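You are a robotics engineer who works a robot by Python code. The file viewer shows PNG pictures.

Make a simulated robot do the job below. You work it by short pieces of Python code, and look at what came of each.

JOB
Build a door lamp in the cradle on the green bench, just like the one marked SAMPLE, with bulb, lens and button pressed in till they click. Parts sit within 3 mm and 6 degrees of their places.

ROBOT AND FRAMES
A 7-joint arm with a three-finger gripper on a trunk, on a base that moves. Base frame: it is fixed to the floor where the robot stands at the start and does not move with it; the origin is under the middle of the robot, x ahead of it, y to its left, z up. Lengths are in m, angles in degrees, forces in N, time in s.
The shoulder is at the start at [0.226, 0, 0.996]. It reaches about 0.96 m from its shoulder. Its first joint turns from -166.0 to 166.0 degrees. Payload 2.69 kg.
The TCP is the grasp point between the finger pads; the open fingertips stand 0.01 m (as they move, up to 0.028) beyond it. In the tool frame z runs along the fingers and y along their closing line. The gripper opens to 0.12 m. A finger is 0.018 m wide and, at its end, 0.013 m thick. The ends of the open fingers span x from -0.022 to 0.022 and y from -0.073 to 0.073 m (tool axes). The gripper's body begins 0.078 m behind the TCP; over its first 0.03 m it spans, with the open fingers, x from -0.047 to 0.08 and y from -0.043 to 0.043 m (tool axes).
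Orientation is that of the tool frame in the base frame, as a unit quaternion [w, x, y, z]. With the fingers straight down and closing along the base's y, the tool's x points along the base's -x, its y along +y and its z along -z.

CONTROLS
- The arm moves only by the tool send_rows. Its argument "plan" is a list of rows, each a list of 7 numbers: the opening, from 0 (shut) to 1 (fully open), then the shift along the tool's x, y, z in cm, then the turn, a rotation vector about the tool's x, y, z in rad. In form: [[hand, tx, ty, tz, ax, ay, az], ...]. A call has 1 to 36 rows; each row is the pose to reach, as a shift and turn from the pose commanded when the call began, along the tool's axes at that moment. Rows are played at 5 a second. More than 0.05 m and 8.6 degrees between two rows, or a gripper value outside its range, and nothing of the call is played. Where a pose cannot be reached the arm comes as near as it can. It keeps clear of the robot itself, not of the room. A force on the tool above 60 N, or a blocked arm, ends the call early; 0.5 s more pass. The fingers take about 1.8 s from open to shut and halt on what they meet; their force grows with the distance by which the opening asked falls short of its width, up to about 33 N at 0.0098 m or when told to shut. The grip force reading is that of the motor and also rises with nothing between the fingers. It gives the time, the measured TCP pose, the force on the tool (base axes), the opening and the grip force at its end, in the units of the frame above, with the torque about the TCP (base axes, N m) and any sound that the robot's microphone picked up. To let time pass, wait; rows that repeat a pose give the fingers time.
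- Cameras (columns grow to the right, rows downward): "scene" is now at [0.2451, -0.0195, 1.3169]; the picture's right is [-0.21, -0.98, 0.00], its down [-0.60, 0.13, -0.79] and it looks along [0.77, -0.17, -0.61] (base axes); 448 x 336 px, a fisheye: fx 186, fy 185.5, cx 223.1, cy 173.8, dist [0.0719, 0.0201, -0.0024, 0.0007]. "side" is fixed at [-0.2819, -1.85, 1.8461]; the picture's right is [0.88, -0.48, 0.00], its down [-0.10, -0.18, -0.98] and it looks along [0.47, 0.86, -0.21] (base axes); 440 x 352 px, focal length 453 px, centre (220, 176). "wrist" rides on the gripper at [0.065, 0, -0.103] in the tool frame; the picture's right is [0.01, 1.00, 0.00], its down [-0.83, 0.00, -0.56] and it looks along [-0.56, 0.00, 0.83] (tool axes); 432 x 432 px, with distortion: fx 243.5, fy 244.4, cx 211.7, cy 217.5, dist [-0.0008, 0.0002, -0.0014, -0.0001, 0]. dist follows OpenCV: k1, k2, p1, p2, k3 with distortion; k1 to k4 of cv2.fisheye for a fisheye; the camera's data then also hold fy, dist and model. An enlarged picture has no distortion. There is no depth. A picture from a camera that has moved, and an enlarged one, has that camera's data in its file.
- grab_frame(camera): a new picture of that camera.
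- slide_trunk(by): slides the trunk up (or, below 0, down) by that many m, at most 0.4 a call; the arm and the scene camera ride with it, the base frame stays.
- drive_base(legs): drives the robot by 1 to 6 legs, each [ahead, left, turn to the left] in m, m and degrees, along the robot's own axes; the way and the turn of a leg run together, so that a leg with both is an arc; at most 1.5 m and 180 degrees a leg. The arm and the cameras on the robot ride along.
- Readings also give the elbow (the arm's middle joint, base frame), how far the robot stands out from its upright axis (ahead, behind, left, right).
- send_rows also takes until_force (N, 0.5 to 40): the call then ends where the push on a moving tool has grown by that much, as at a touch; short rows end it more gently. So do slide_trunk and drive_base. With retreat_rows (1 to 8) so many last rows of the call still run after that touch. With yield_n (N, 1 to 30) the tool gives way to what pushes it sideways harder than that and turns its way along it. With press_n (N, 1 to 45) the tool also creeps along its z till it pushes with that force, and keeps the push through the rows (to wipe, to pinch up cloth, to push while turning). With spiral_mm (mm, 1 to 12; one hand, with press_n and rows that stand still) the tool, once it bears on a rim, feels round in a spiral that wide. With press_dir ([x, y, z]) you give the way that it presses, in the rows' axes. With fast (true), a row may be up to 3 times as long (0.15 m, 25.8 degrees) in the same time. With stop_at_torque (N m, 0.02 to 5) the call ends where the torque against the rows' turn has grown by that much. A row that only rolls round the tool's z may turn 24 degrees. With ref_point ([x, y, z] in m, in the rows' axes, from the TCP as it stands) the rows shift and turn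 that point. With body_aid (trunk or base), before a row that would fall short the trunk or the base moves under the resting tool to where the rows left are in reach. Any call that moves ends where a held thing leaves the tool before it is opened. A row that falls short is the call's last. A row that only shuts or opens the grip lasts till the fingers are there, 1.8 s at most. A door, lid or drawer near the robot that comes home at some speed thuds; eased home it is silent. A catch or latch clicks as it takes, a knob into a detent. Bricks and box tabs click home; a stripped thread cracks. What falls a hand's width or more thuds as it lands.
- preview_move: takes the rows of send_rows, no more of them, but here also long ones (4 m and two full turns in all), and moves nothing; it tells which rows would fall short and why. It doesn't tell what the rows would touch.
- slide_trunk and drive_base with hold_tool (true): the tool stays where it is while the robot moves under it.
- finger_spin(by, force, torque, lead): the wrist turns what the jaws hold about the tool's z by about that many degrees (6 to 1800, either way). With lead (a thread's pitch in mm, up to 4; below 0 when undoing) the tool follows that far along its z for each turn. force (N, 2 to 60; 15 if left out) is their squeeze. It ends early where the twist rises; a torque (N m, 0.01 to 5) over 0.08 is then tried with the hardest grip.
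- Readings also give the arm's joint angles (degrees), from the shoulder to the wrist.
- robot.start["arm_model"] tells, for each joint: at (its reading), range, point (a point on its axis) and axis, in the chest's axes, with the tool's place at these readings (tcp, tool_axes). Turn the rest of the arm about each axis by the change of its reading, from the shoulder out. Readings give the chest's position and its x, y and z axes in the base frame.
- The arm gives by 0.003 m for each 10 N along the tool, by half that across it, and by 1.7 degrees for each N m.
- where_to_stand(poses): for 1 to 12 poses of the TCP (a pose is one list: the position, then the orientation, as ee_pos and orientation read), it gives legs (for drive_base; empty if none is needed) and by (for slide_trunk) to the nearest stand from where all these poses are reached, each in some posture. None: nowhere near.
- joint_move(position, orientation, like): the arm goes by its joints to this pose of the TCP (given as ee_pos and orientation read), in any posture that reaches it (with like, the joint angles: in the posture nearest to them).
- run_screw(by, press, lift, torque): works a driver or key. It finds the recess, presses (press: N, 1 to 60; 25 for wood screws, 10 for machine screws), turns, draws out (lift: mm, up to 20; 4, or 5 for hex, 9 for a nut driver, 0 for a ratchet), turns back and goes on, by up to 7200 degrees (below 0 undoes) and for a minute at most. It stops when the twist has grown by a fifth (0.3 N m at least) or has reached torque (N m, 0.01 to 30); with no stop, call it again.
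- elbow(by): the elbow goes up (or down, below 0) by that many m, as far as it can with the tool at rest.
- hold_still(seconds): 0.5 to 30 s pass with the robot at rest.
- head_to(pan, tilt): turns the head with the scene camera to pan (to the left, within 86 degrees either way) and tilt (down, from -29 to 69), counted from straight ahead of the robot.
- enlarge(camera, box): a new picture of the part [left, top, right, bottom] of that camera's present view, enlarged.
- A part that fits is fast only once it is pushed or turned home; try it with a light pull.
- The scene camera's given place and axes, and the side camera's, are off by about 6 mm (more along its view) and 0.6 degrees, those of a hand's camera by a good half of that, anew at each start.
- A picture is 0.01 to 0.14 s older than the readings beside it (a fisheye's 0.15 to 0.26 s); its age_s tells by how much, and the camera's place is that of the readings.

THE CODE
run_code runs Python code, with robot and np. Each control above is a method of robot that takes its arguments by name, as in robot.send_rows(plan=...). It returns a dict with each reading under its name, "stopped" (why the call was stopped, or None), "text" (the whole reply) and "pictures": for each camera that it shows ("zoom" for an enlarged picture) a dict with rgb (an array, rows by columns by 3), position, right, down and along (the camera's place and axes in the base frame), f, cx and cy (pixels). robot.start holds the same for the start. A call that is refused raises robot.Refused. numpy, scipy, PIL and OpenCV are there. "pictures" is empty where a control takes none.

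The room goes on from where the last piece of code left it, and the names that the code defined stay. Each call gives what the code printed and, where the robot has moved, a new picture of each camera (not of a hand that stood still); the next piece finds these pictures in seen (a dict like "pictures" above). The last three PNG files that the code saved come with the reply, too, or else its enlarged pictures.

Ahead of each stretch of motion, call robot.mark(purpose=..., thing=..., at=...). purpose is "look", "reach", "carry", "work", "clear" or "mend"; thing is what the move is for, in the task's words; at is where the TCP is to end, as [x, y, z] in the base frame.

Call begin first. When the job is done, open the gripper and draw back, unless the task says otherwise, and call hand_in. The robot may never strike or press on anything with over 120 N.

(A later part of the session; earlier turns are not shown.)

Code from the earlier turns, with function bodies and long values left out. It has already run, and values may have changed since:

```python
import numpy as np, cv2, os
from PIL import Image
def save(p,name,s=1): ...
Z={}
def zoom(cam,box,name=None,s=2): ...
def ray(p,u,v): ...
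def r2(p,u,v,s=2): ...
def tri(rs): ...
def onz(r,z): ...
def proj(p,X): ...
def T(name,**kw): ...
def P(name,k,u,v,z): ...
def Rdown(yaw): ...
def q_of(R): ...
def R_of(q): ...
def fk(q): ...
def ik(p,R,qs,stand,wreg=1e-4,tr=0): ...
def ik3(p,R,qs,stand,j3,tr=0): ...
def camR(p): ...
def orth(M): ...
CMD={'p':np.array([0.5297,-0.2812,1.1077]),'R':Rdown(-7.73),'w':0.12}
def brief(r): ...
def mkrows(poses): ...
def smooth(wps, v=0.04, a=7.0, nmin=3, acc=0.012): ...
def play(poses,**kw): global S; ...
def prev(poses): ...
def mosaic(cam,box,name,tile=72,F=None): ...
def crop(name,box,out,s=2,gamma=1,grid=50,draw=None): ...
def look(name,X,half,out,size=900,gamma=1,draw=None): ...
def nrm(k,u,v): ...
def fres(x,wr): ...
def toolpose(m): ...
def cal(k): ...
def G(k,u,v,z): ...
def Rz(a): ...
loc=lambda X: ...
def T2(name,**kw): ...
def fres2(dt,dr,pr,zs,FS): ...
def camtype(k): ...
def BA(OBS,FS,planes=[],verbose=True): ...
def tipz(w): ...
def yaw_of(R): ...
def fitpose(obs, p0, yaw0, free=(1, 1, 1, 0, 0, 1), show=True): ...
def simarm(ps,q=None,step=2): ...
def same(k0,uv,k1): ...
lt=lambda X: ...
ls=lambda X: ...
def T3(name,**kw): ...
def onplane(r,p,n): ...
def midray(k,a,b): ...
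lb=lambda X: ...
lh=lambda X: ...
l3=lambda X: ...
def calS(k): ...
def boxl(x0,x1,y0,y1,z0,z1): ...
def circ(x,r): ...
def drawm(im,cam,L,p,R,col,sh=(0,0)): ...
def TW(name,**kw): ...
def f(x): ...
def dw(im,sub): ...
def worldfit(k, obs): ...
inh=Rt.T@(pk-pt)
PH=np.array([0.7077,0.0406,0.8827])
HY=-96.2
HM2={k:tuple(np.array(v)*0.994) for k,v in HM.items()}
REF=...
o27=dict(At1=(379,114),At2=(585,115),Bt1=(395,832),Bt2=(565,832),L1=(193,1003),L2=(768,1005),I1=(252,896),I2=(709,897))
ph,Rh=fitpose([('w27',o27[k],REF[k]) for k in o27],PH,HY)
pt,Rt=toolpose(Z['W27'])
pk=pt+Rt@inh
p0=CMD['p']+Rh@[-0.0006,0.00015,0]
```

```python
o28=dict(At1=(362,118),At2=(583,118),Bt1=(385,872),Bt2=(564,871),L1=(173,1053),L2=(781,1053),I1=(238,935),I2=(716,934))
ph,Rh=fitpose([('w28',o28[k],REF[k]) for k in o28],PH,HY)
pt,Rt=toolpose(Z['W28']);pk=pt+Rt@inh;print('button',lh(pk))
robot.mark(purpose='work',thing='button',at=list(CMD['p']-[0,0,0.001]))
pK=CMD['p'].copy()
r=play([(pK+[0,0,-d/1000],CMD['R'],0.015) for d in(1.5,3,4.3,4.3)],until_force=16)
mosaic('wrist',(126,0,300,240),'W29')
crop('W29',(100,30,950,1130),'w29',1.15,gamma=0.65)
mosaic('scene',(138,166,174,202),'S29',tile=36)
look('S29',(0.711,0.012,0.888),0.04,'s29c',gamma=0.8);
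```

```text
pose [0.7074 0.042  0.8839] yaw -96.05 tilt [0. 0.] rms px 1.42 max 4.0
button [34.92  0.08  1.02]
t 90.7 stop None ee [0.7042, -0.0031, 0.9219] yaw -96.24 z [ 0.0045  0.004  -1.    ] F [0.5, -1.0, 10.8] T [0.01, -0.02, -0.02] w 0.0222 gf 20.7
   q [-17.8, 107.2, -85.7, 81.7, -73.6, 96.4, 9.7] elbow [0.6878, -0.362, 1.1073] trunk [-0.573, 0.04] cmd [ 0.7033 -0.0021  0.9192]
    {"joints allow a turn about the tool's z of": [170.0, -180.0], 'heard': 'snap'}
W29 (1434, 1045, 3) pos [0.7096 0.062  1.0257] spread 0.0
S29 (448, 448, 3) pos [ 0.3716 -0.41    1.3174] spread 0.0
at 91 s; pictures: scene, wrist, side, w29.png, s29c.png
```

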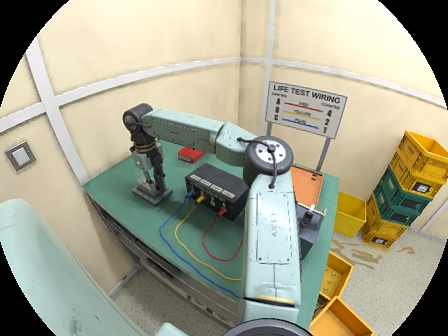

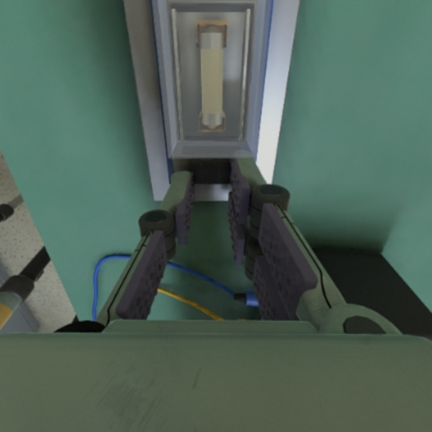

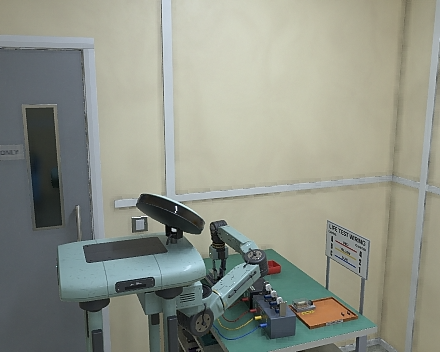

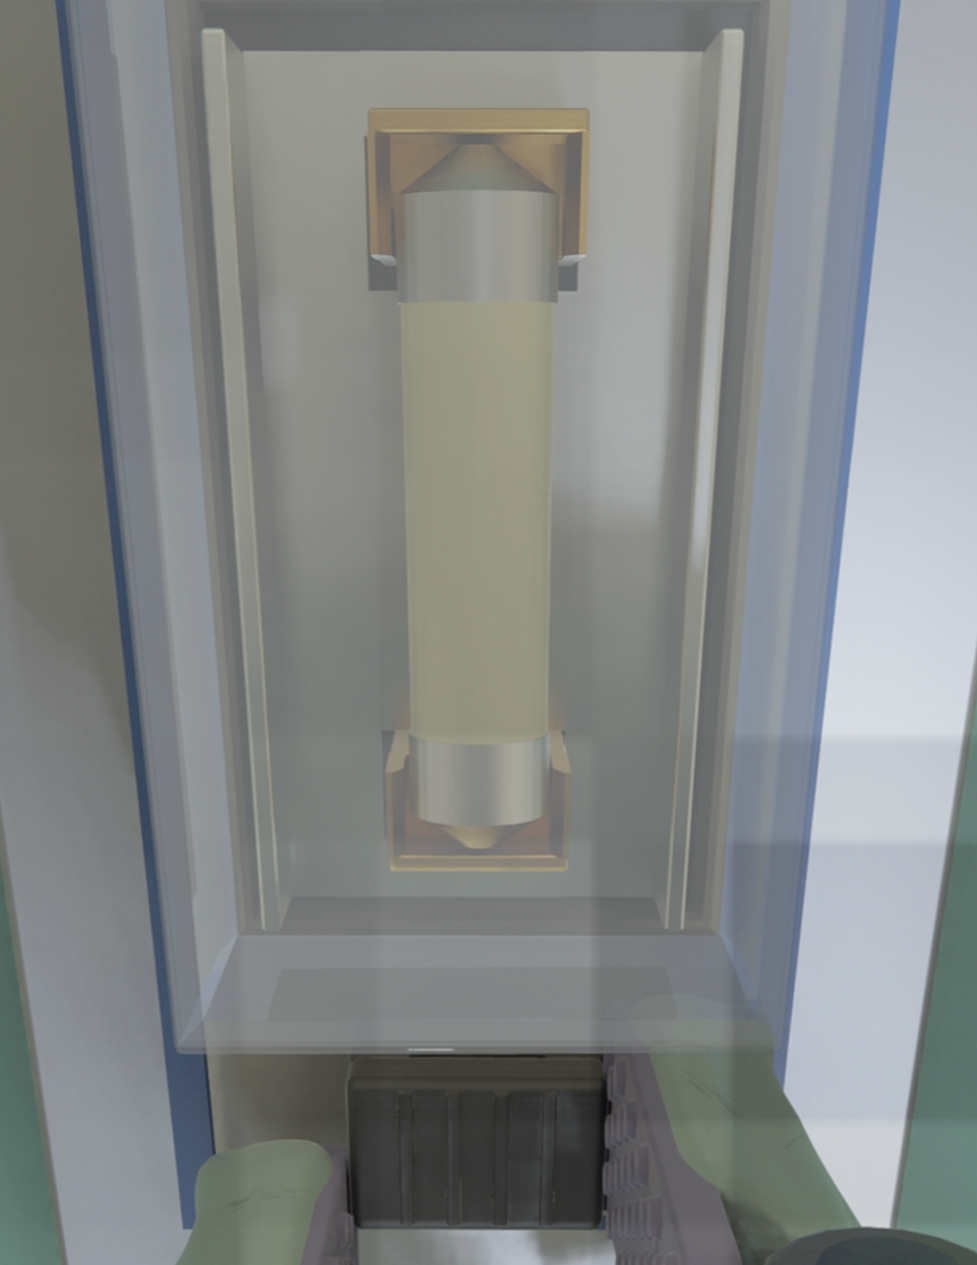

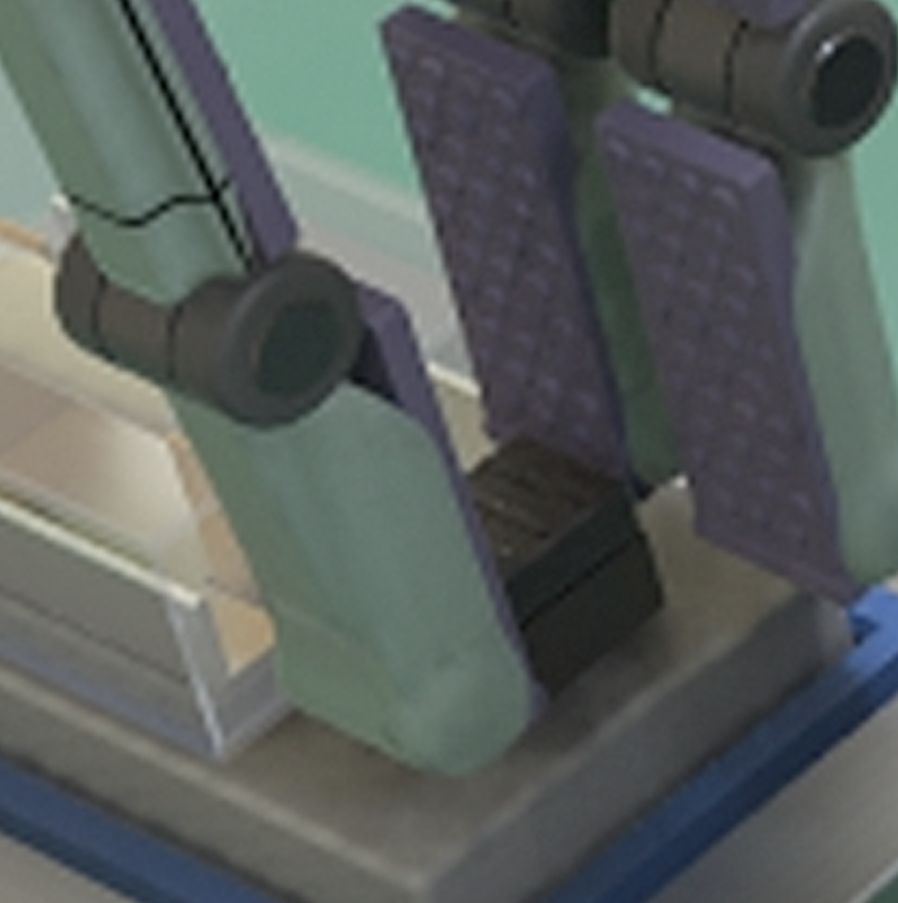

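```python
r=play([(pK+[0,0,d/1000],CMD['R'],0.015) for d in(-1.5,1,2.9)])
mosaic('wrist',(126,0,300,240),'W30')
a=Z['W29']['rgb'].mean(2);b=Z['W30']['rgb'].mean(2);Image.fromarray(np.clip(128+3*(b-a),0,255).astype(np.uint8)).save('k1.png')
crop('W30',(100,30,950,1130),'w30',1.15,gamma=0.65)
mosaic('scene',(138,166,174,202),'S30',tile=36)
look('S30',(0.711,0.012,0.888),0.04,'s30c',gamma=0.8);
```

```text
t 91.7 stop None ee [0.7033, -0.0022, 0.925] yaw -96.32 z [ 0.0012 -0.0043 -1.    ] F [0.3, -0.9, -1.1] T [-0.14, 0.01, -0.03] w 0.0222 gf 20.5
   q [-18.2, 107.5, -85.7, 81.1, -73.3, 97.0, 9.6] elbow [0.6896, -0.3575, 1.1077] trunk [-0.573, 0.04] cmd [ 0.7033 -0.0021  0.9264]
    {"joints allow a turn about the tool's z of": [170.0, -180.0]}
W30 (1434, 1045, 3) pos [0.7092 0.0621 1.0267] spread 0.0
S30 (448, 448, 3) pos [ 0.3723 -0.4095  1.3171] spread 0.0
at 92 s; pictures: scene, wrist, side, k1.png, w30.png, s30c.png
```

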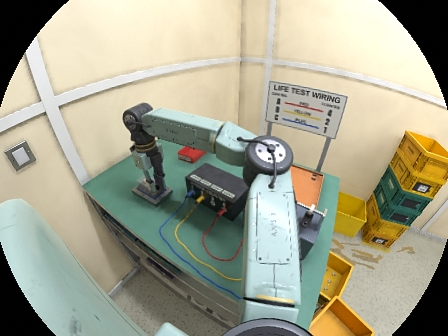

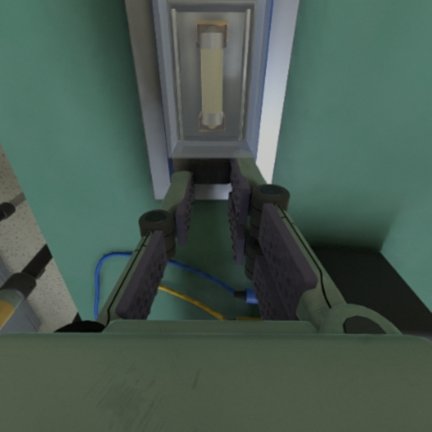

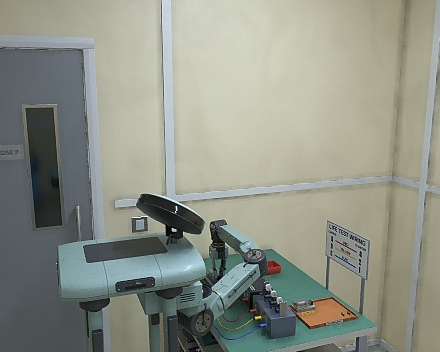

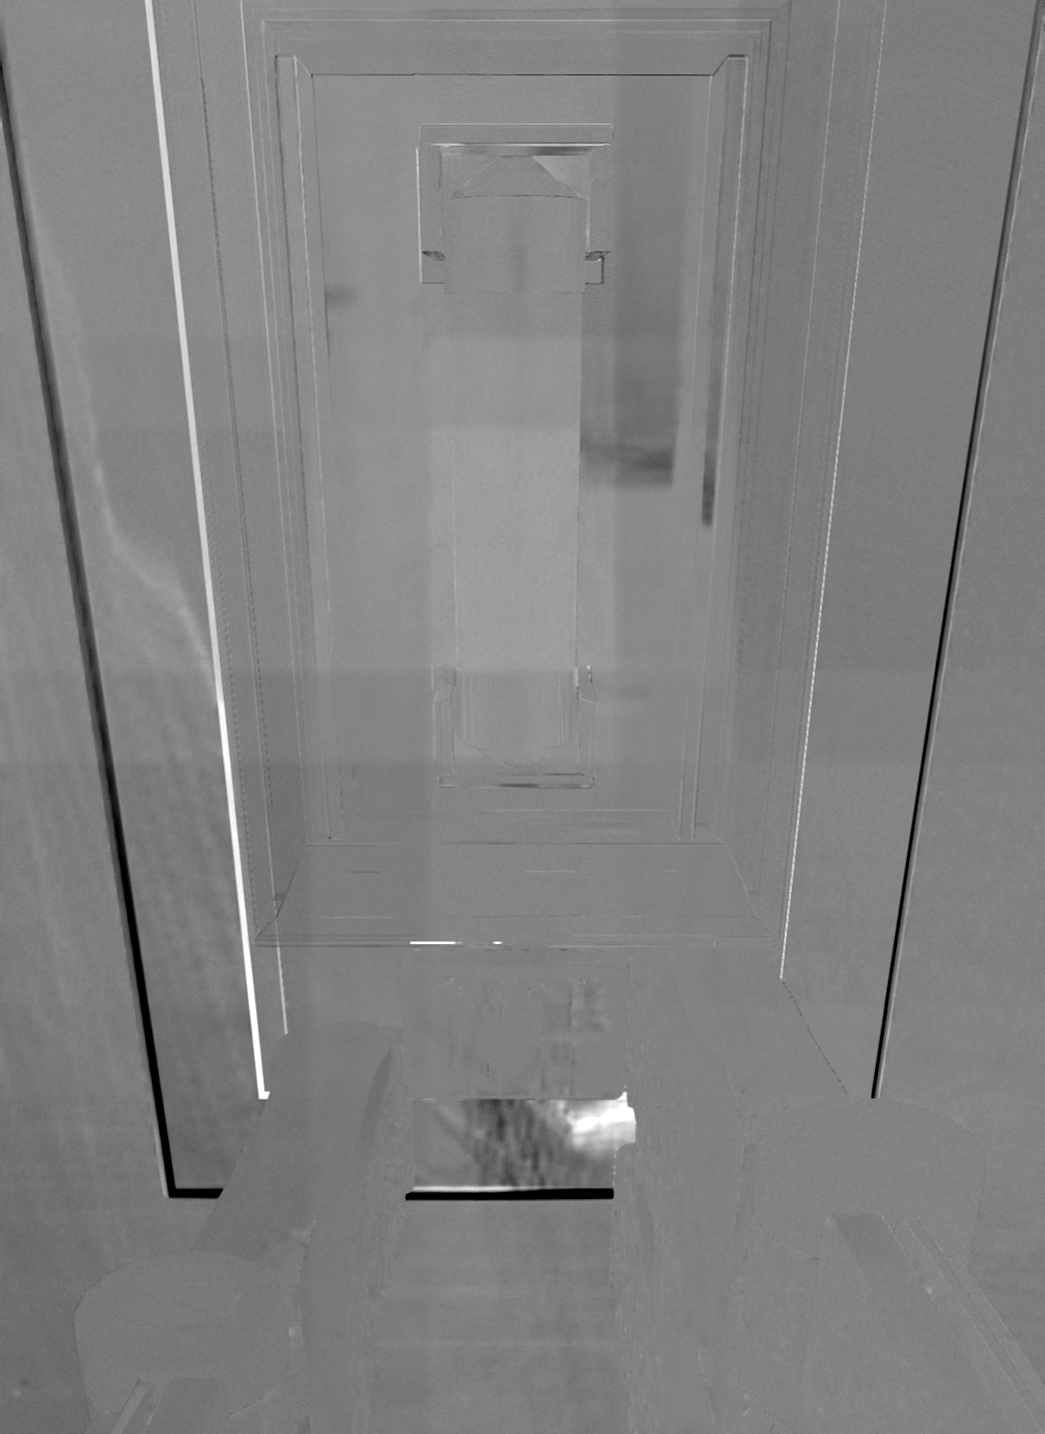

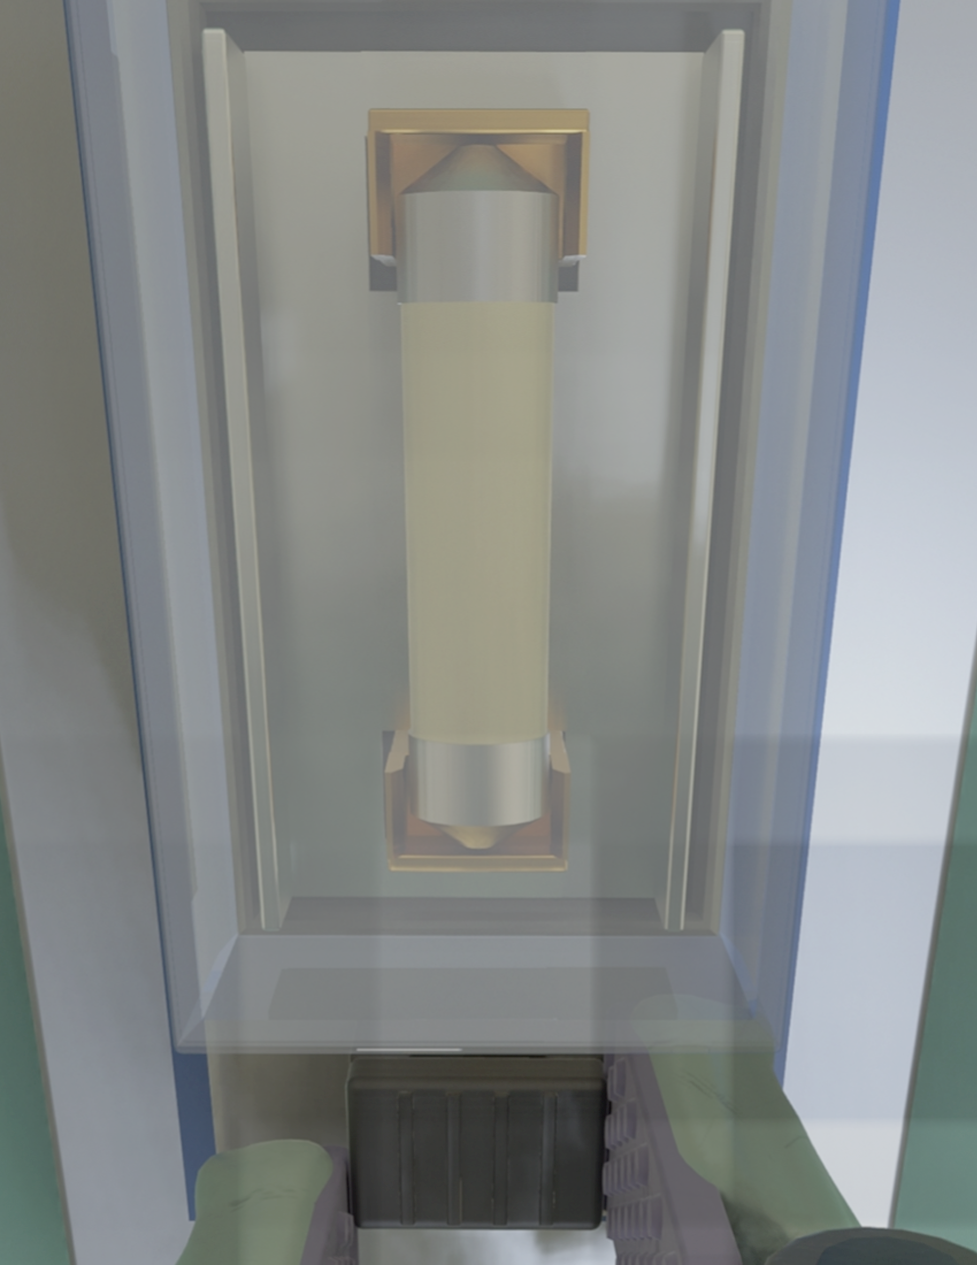

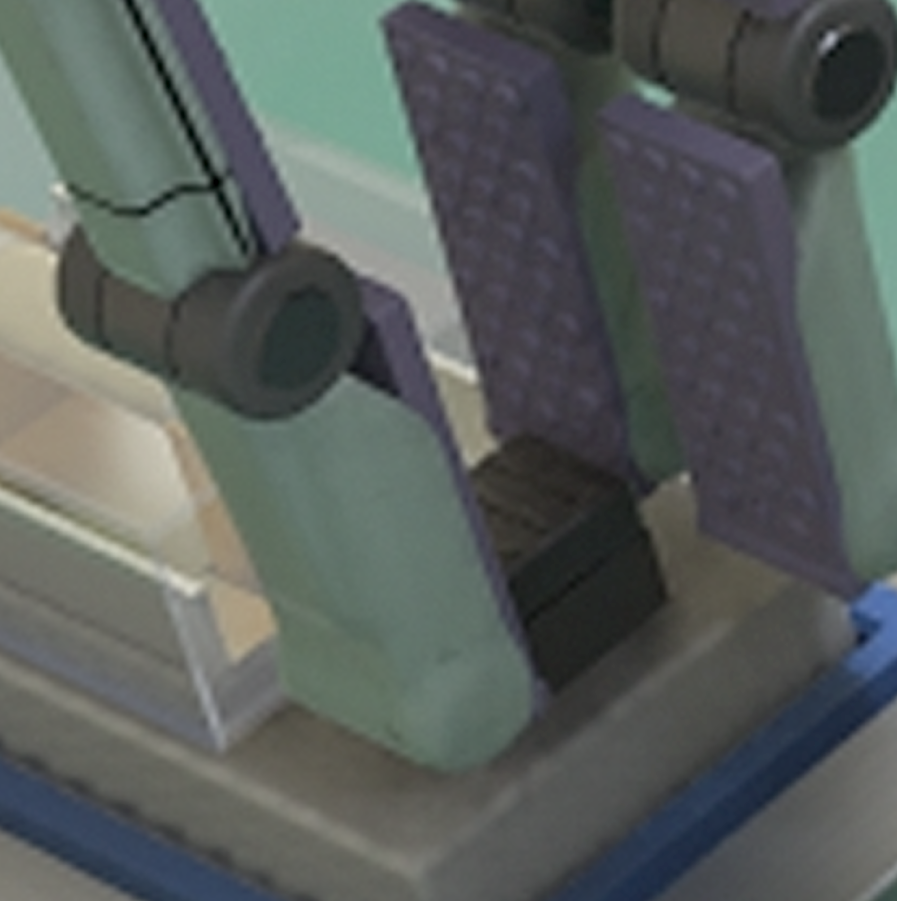

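```python
r=play([(pK+[0,0,0.0005],CMD['R'],0.015)])
end=pK+Rz(HY)@[0.012,0,0.125]
robot.mark(purpose='clear',thing='door lamp',at=list(end))
r=play([(CMD['p'],CMD['R'],0.034)])
if r['gripper_width']>0.03:
    ps=smooth([(CMD['p']+Rz(HY)@[0.004,0,0.02],CMD['R'],0.04),(end,CMD['R'],0.12)],v=0.03,acc=0.007)
    if prev(ps): play(ps)
mosaic('wrist',(126,0,300,200),'W31')
look('W31',PH+[0,0,0.005],0.075,'w31',size=1100,gamma=0.8)
mosaic('scene',(128,168,178,212),'S31',tile=44)
look('S31',(0.713,0.042,0.875),0.075,'s31c')
zoom('side',[280,280,370,340],'sideT2');
```

```text
t 92.3 stop None ee [0.7036, -0.003, 0.9212] yaw -96.49 z [ 0.0015  0.0013 -1.    ] F [0.3, -1.0, -0.1] T [-0.02, 0.02, -0.03] w 0.0222 gf 20.3
   q [-17.9, 107.3, -85.7, 81.6, -73.5, 96.5, 9.8] elbow [0.6915, -0.3595, 1.1067] trunk [-0.573, 0.04] cmd [ 0.7033 -0.0021  0.924 ]
    {"joints allow a turn about the tool's z of": [170.0, -180.0]}
t 92.8 stop None ee [0.7036, -0.003, 0.9212] yaw -96.49 z [ 0.0015  0.0013 -1.    ] F [-0.3, 0.4, 1.4] T [0.02, -0.01, -0.01] w 0.0341 gf 0.1
   q [-17.9, 107.3, -85.7, 81.6, -73.5, 96.5, 9.8] elbow [0.6881, -0.36, 1.1043] trunk [-0.573, 0.04] cmd [ 0.7033 -0.0021  0.924 ]
    {'mean force': [-0.29, -0.26, 0.14], "joints allow a turn about the tool's z of": [170.0, -180.0]}
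9 every row is in reach
t 94.9 stop None ee [0.7035, -0.0142, 1.0481] yaw -96.32 z [-0.0042  0.0016 -1.    ] F [0.4, 0.4, 0.1] T [-0.01, 0.0, -0.04] w 0.12 gf 0.0
   q [-20.3, 116.4, -79.9, 70.2, -67.2, 107.4, 5.0] elbow [0.6608, -0.3523, 1.1624] trunk [-0.573, 0.04] cmd [ 0.702  -0.014   1.0485]
    {"joints allow a turn about the tool's z of": [170.0, -180.0]}
W31 (1195, 1044, 3) pos [0.71   0.0507 1.1497] spread 0.0
S31 (452, 508, 3) pos [ 0.3722 -0.4096  1.3172] spread 0.0
at 95 s; pictures: scene, wrist, side, w31.png, s31c.png, sideT2.png
```

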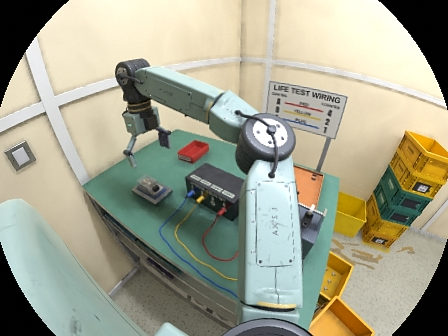

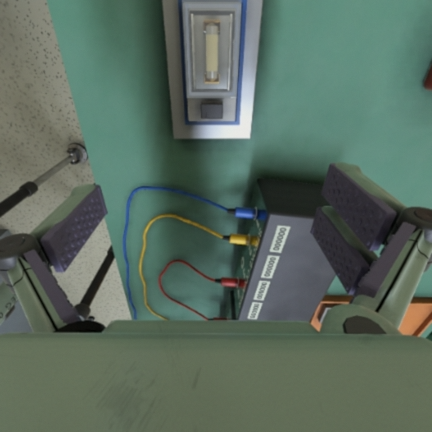

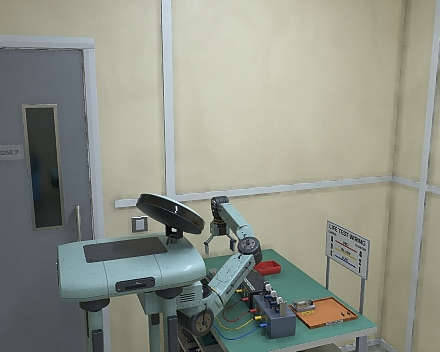

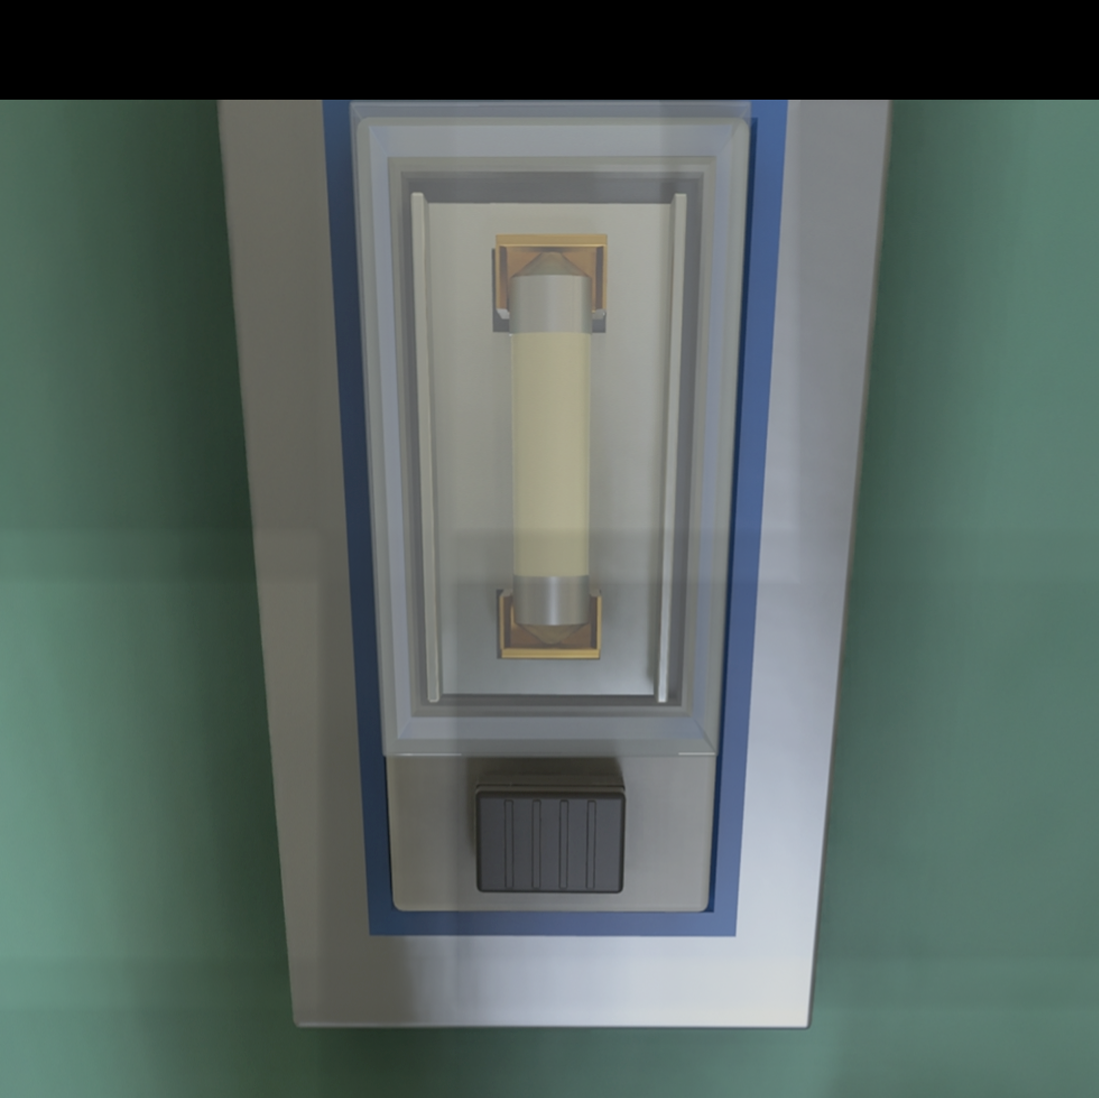

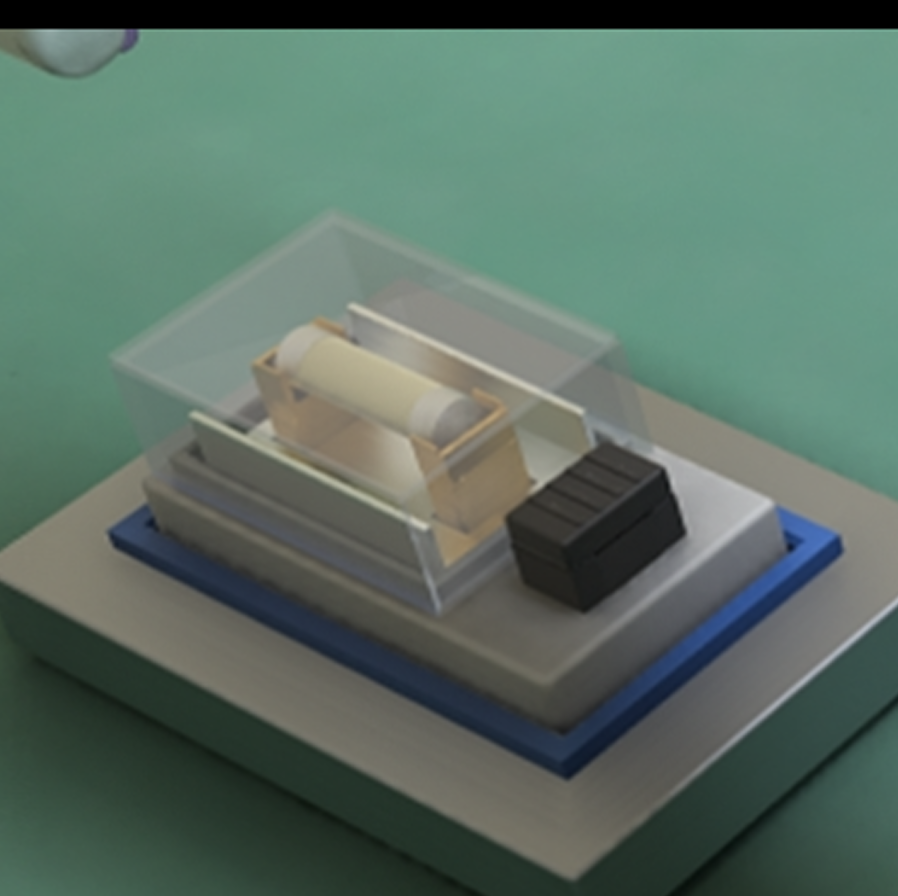

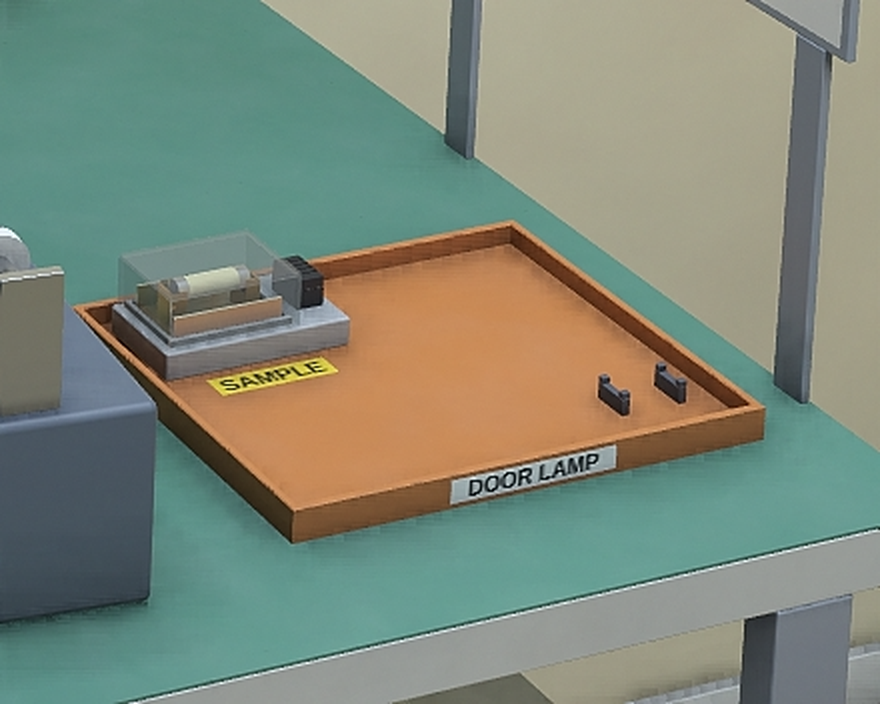

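```python
ph,Rh=fitpose([('w31',uv,REF[k]) for k,uv in dict(At1=(496,235),At2=(608,235),Bt1=(501,659),Bt2=(601,659)).items()]+[('w31',(394,911),HM2['c2']),('w31',(707,912),HM2['c1'])],PH,HY)
def rep(n,pts,h):
    X=np.array([lh(G('w31',u,v,ph[2]+h/1000)) for u,v in pts]);d=X[2]+X[3]-X[0]-X[1];print(n,np.round(X.mean(0),1),'turn %.1f'%np.degrees(np.arctan2(d[1],d[0])))
rep('reflector',[(411,193),(686,194),(428,702),(667,703)],11.7);rep('lens',[(351,102),(751,101),(384,755),(717,755)],24.6);rep('button',[(476,791),(627,791),(478,892),(623,893)],15);rep('bulb',[(510,277),(592,277),(514,621),(588,621)],16)
print('cradle far corners',lh(G('w31',370,936,ph[2]-0.0098)),lh(G('w31',736,937,ph[2]-0.0098)))
a=look('S7',(0.713,0.042,0.875),0.075,'k2')['rgb'];b=Z['s31c']['rgb'];h=min(a.shape[0],b.shape[0]);w_=min(a.shape[1],b.shape[1])
Image.fromarray(((a[:h,:w_].astype(int)+b[:h,:w_])//2).astype(np.uint8)).save('k1.png');os.remove('k2.png')
```

```text
pose [0.7077 0.0425 0.885 ] yaw -96.31 tilt [0. 0.] rms px 0.41 max 0.9
reflector [-11.   -0.5  11.7] turn 0.0
lens [-11.8  -0.   24.6] turn 0.2
button [34.7  0.1 15. ] turn -0.4
bulb [-11.9  -0.   16. ] turn 0.2
cradle far corners [ 53.57 -29.82  -9.8 ] [53.4  30.39 -9.8 ]
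at 95 s; pictures: k1.png
```

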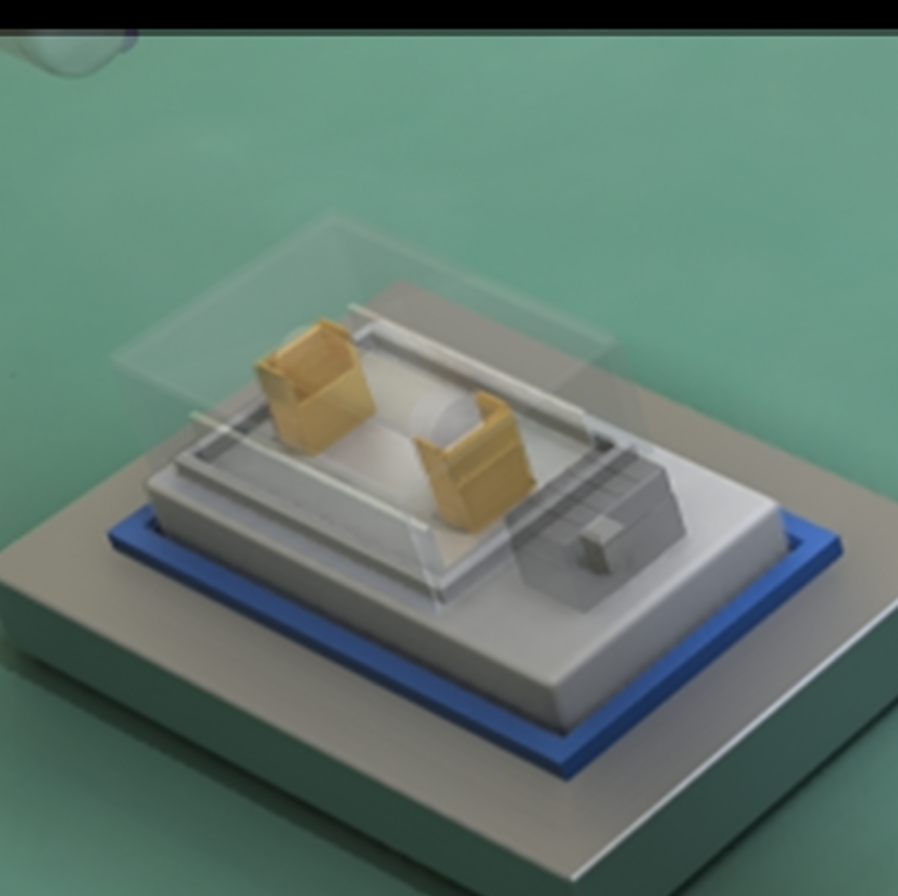

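Request:
hand_in()

```text
Handed in.
```

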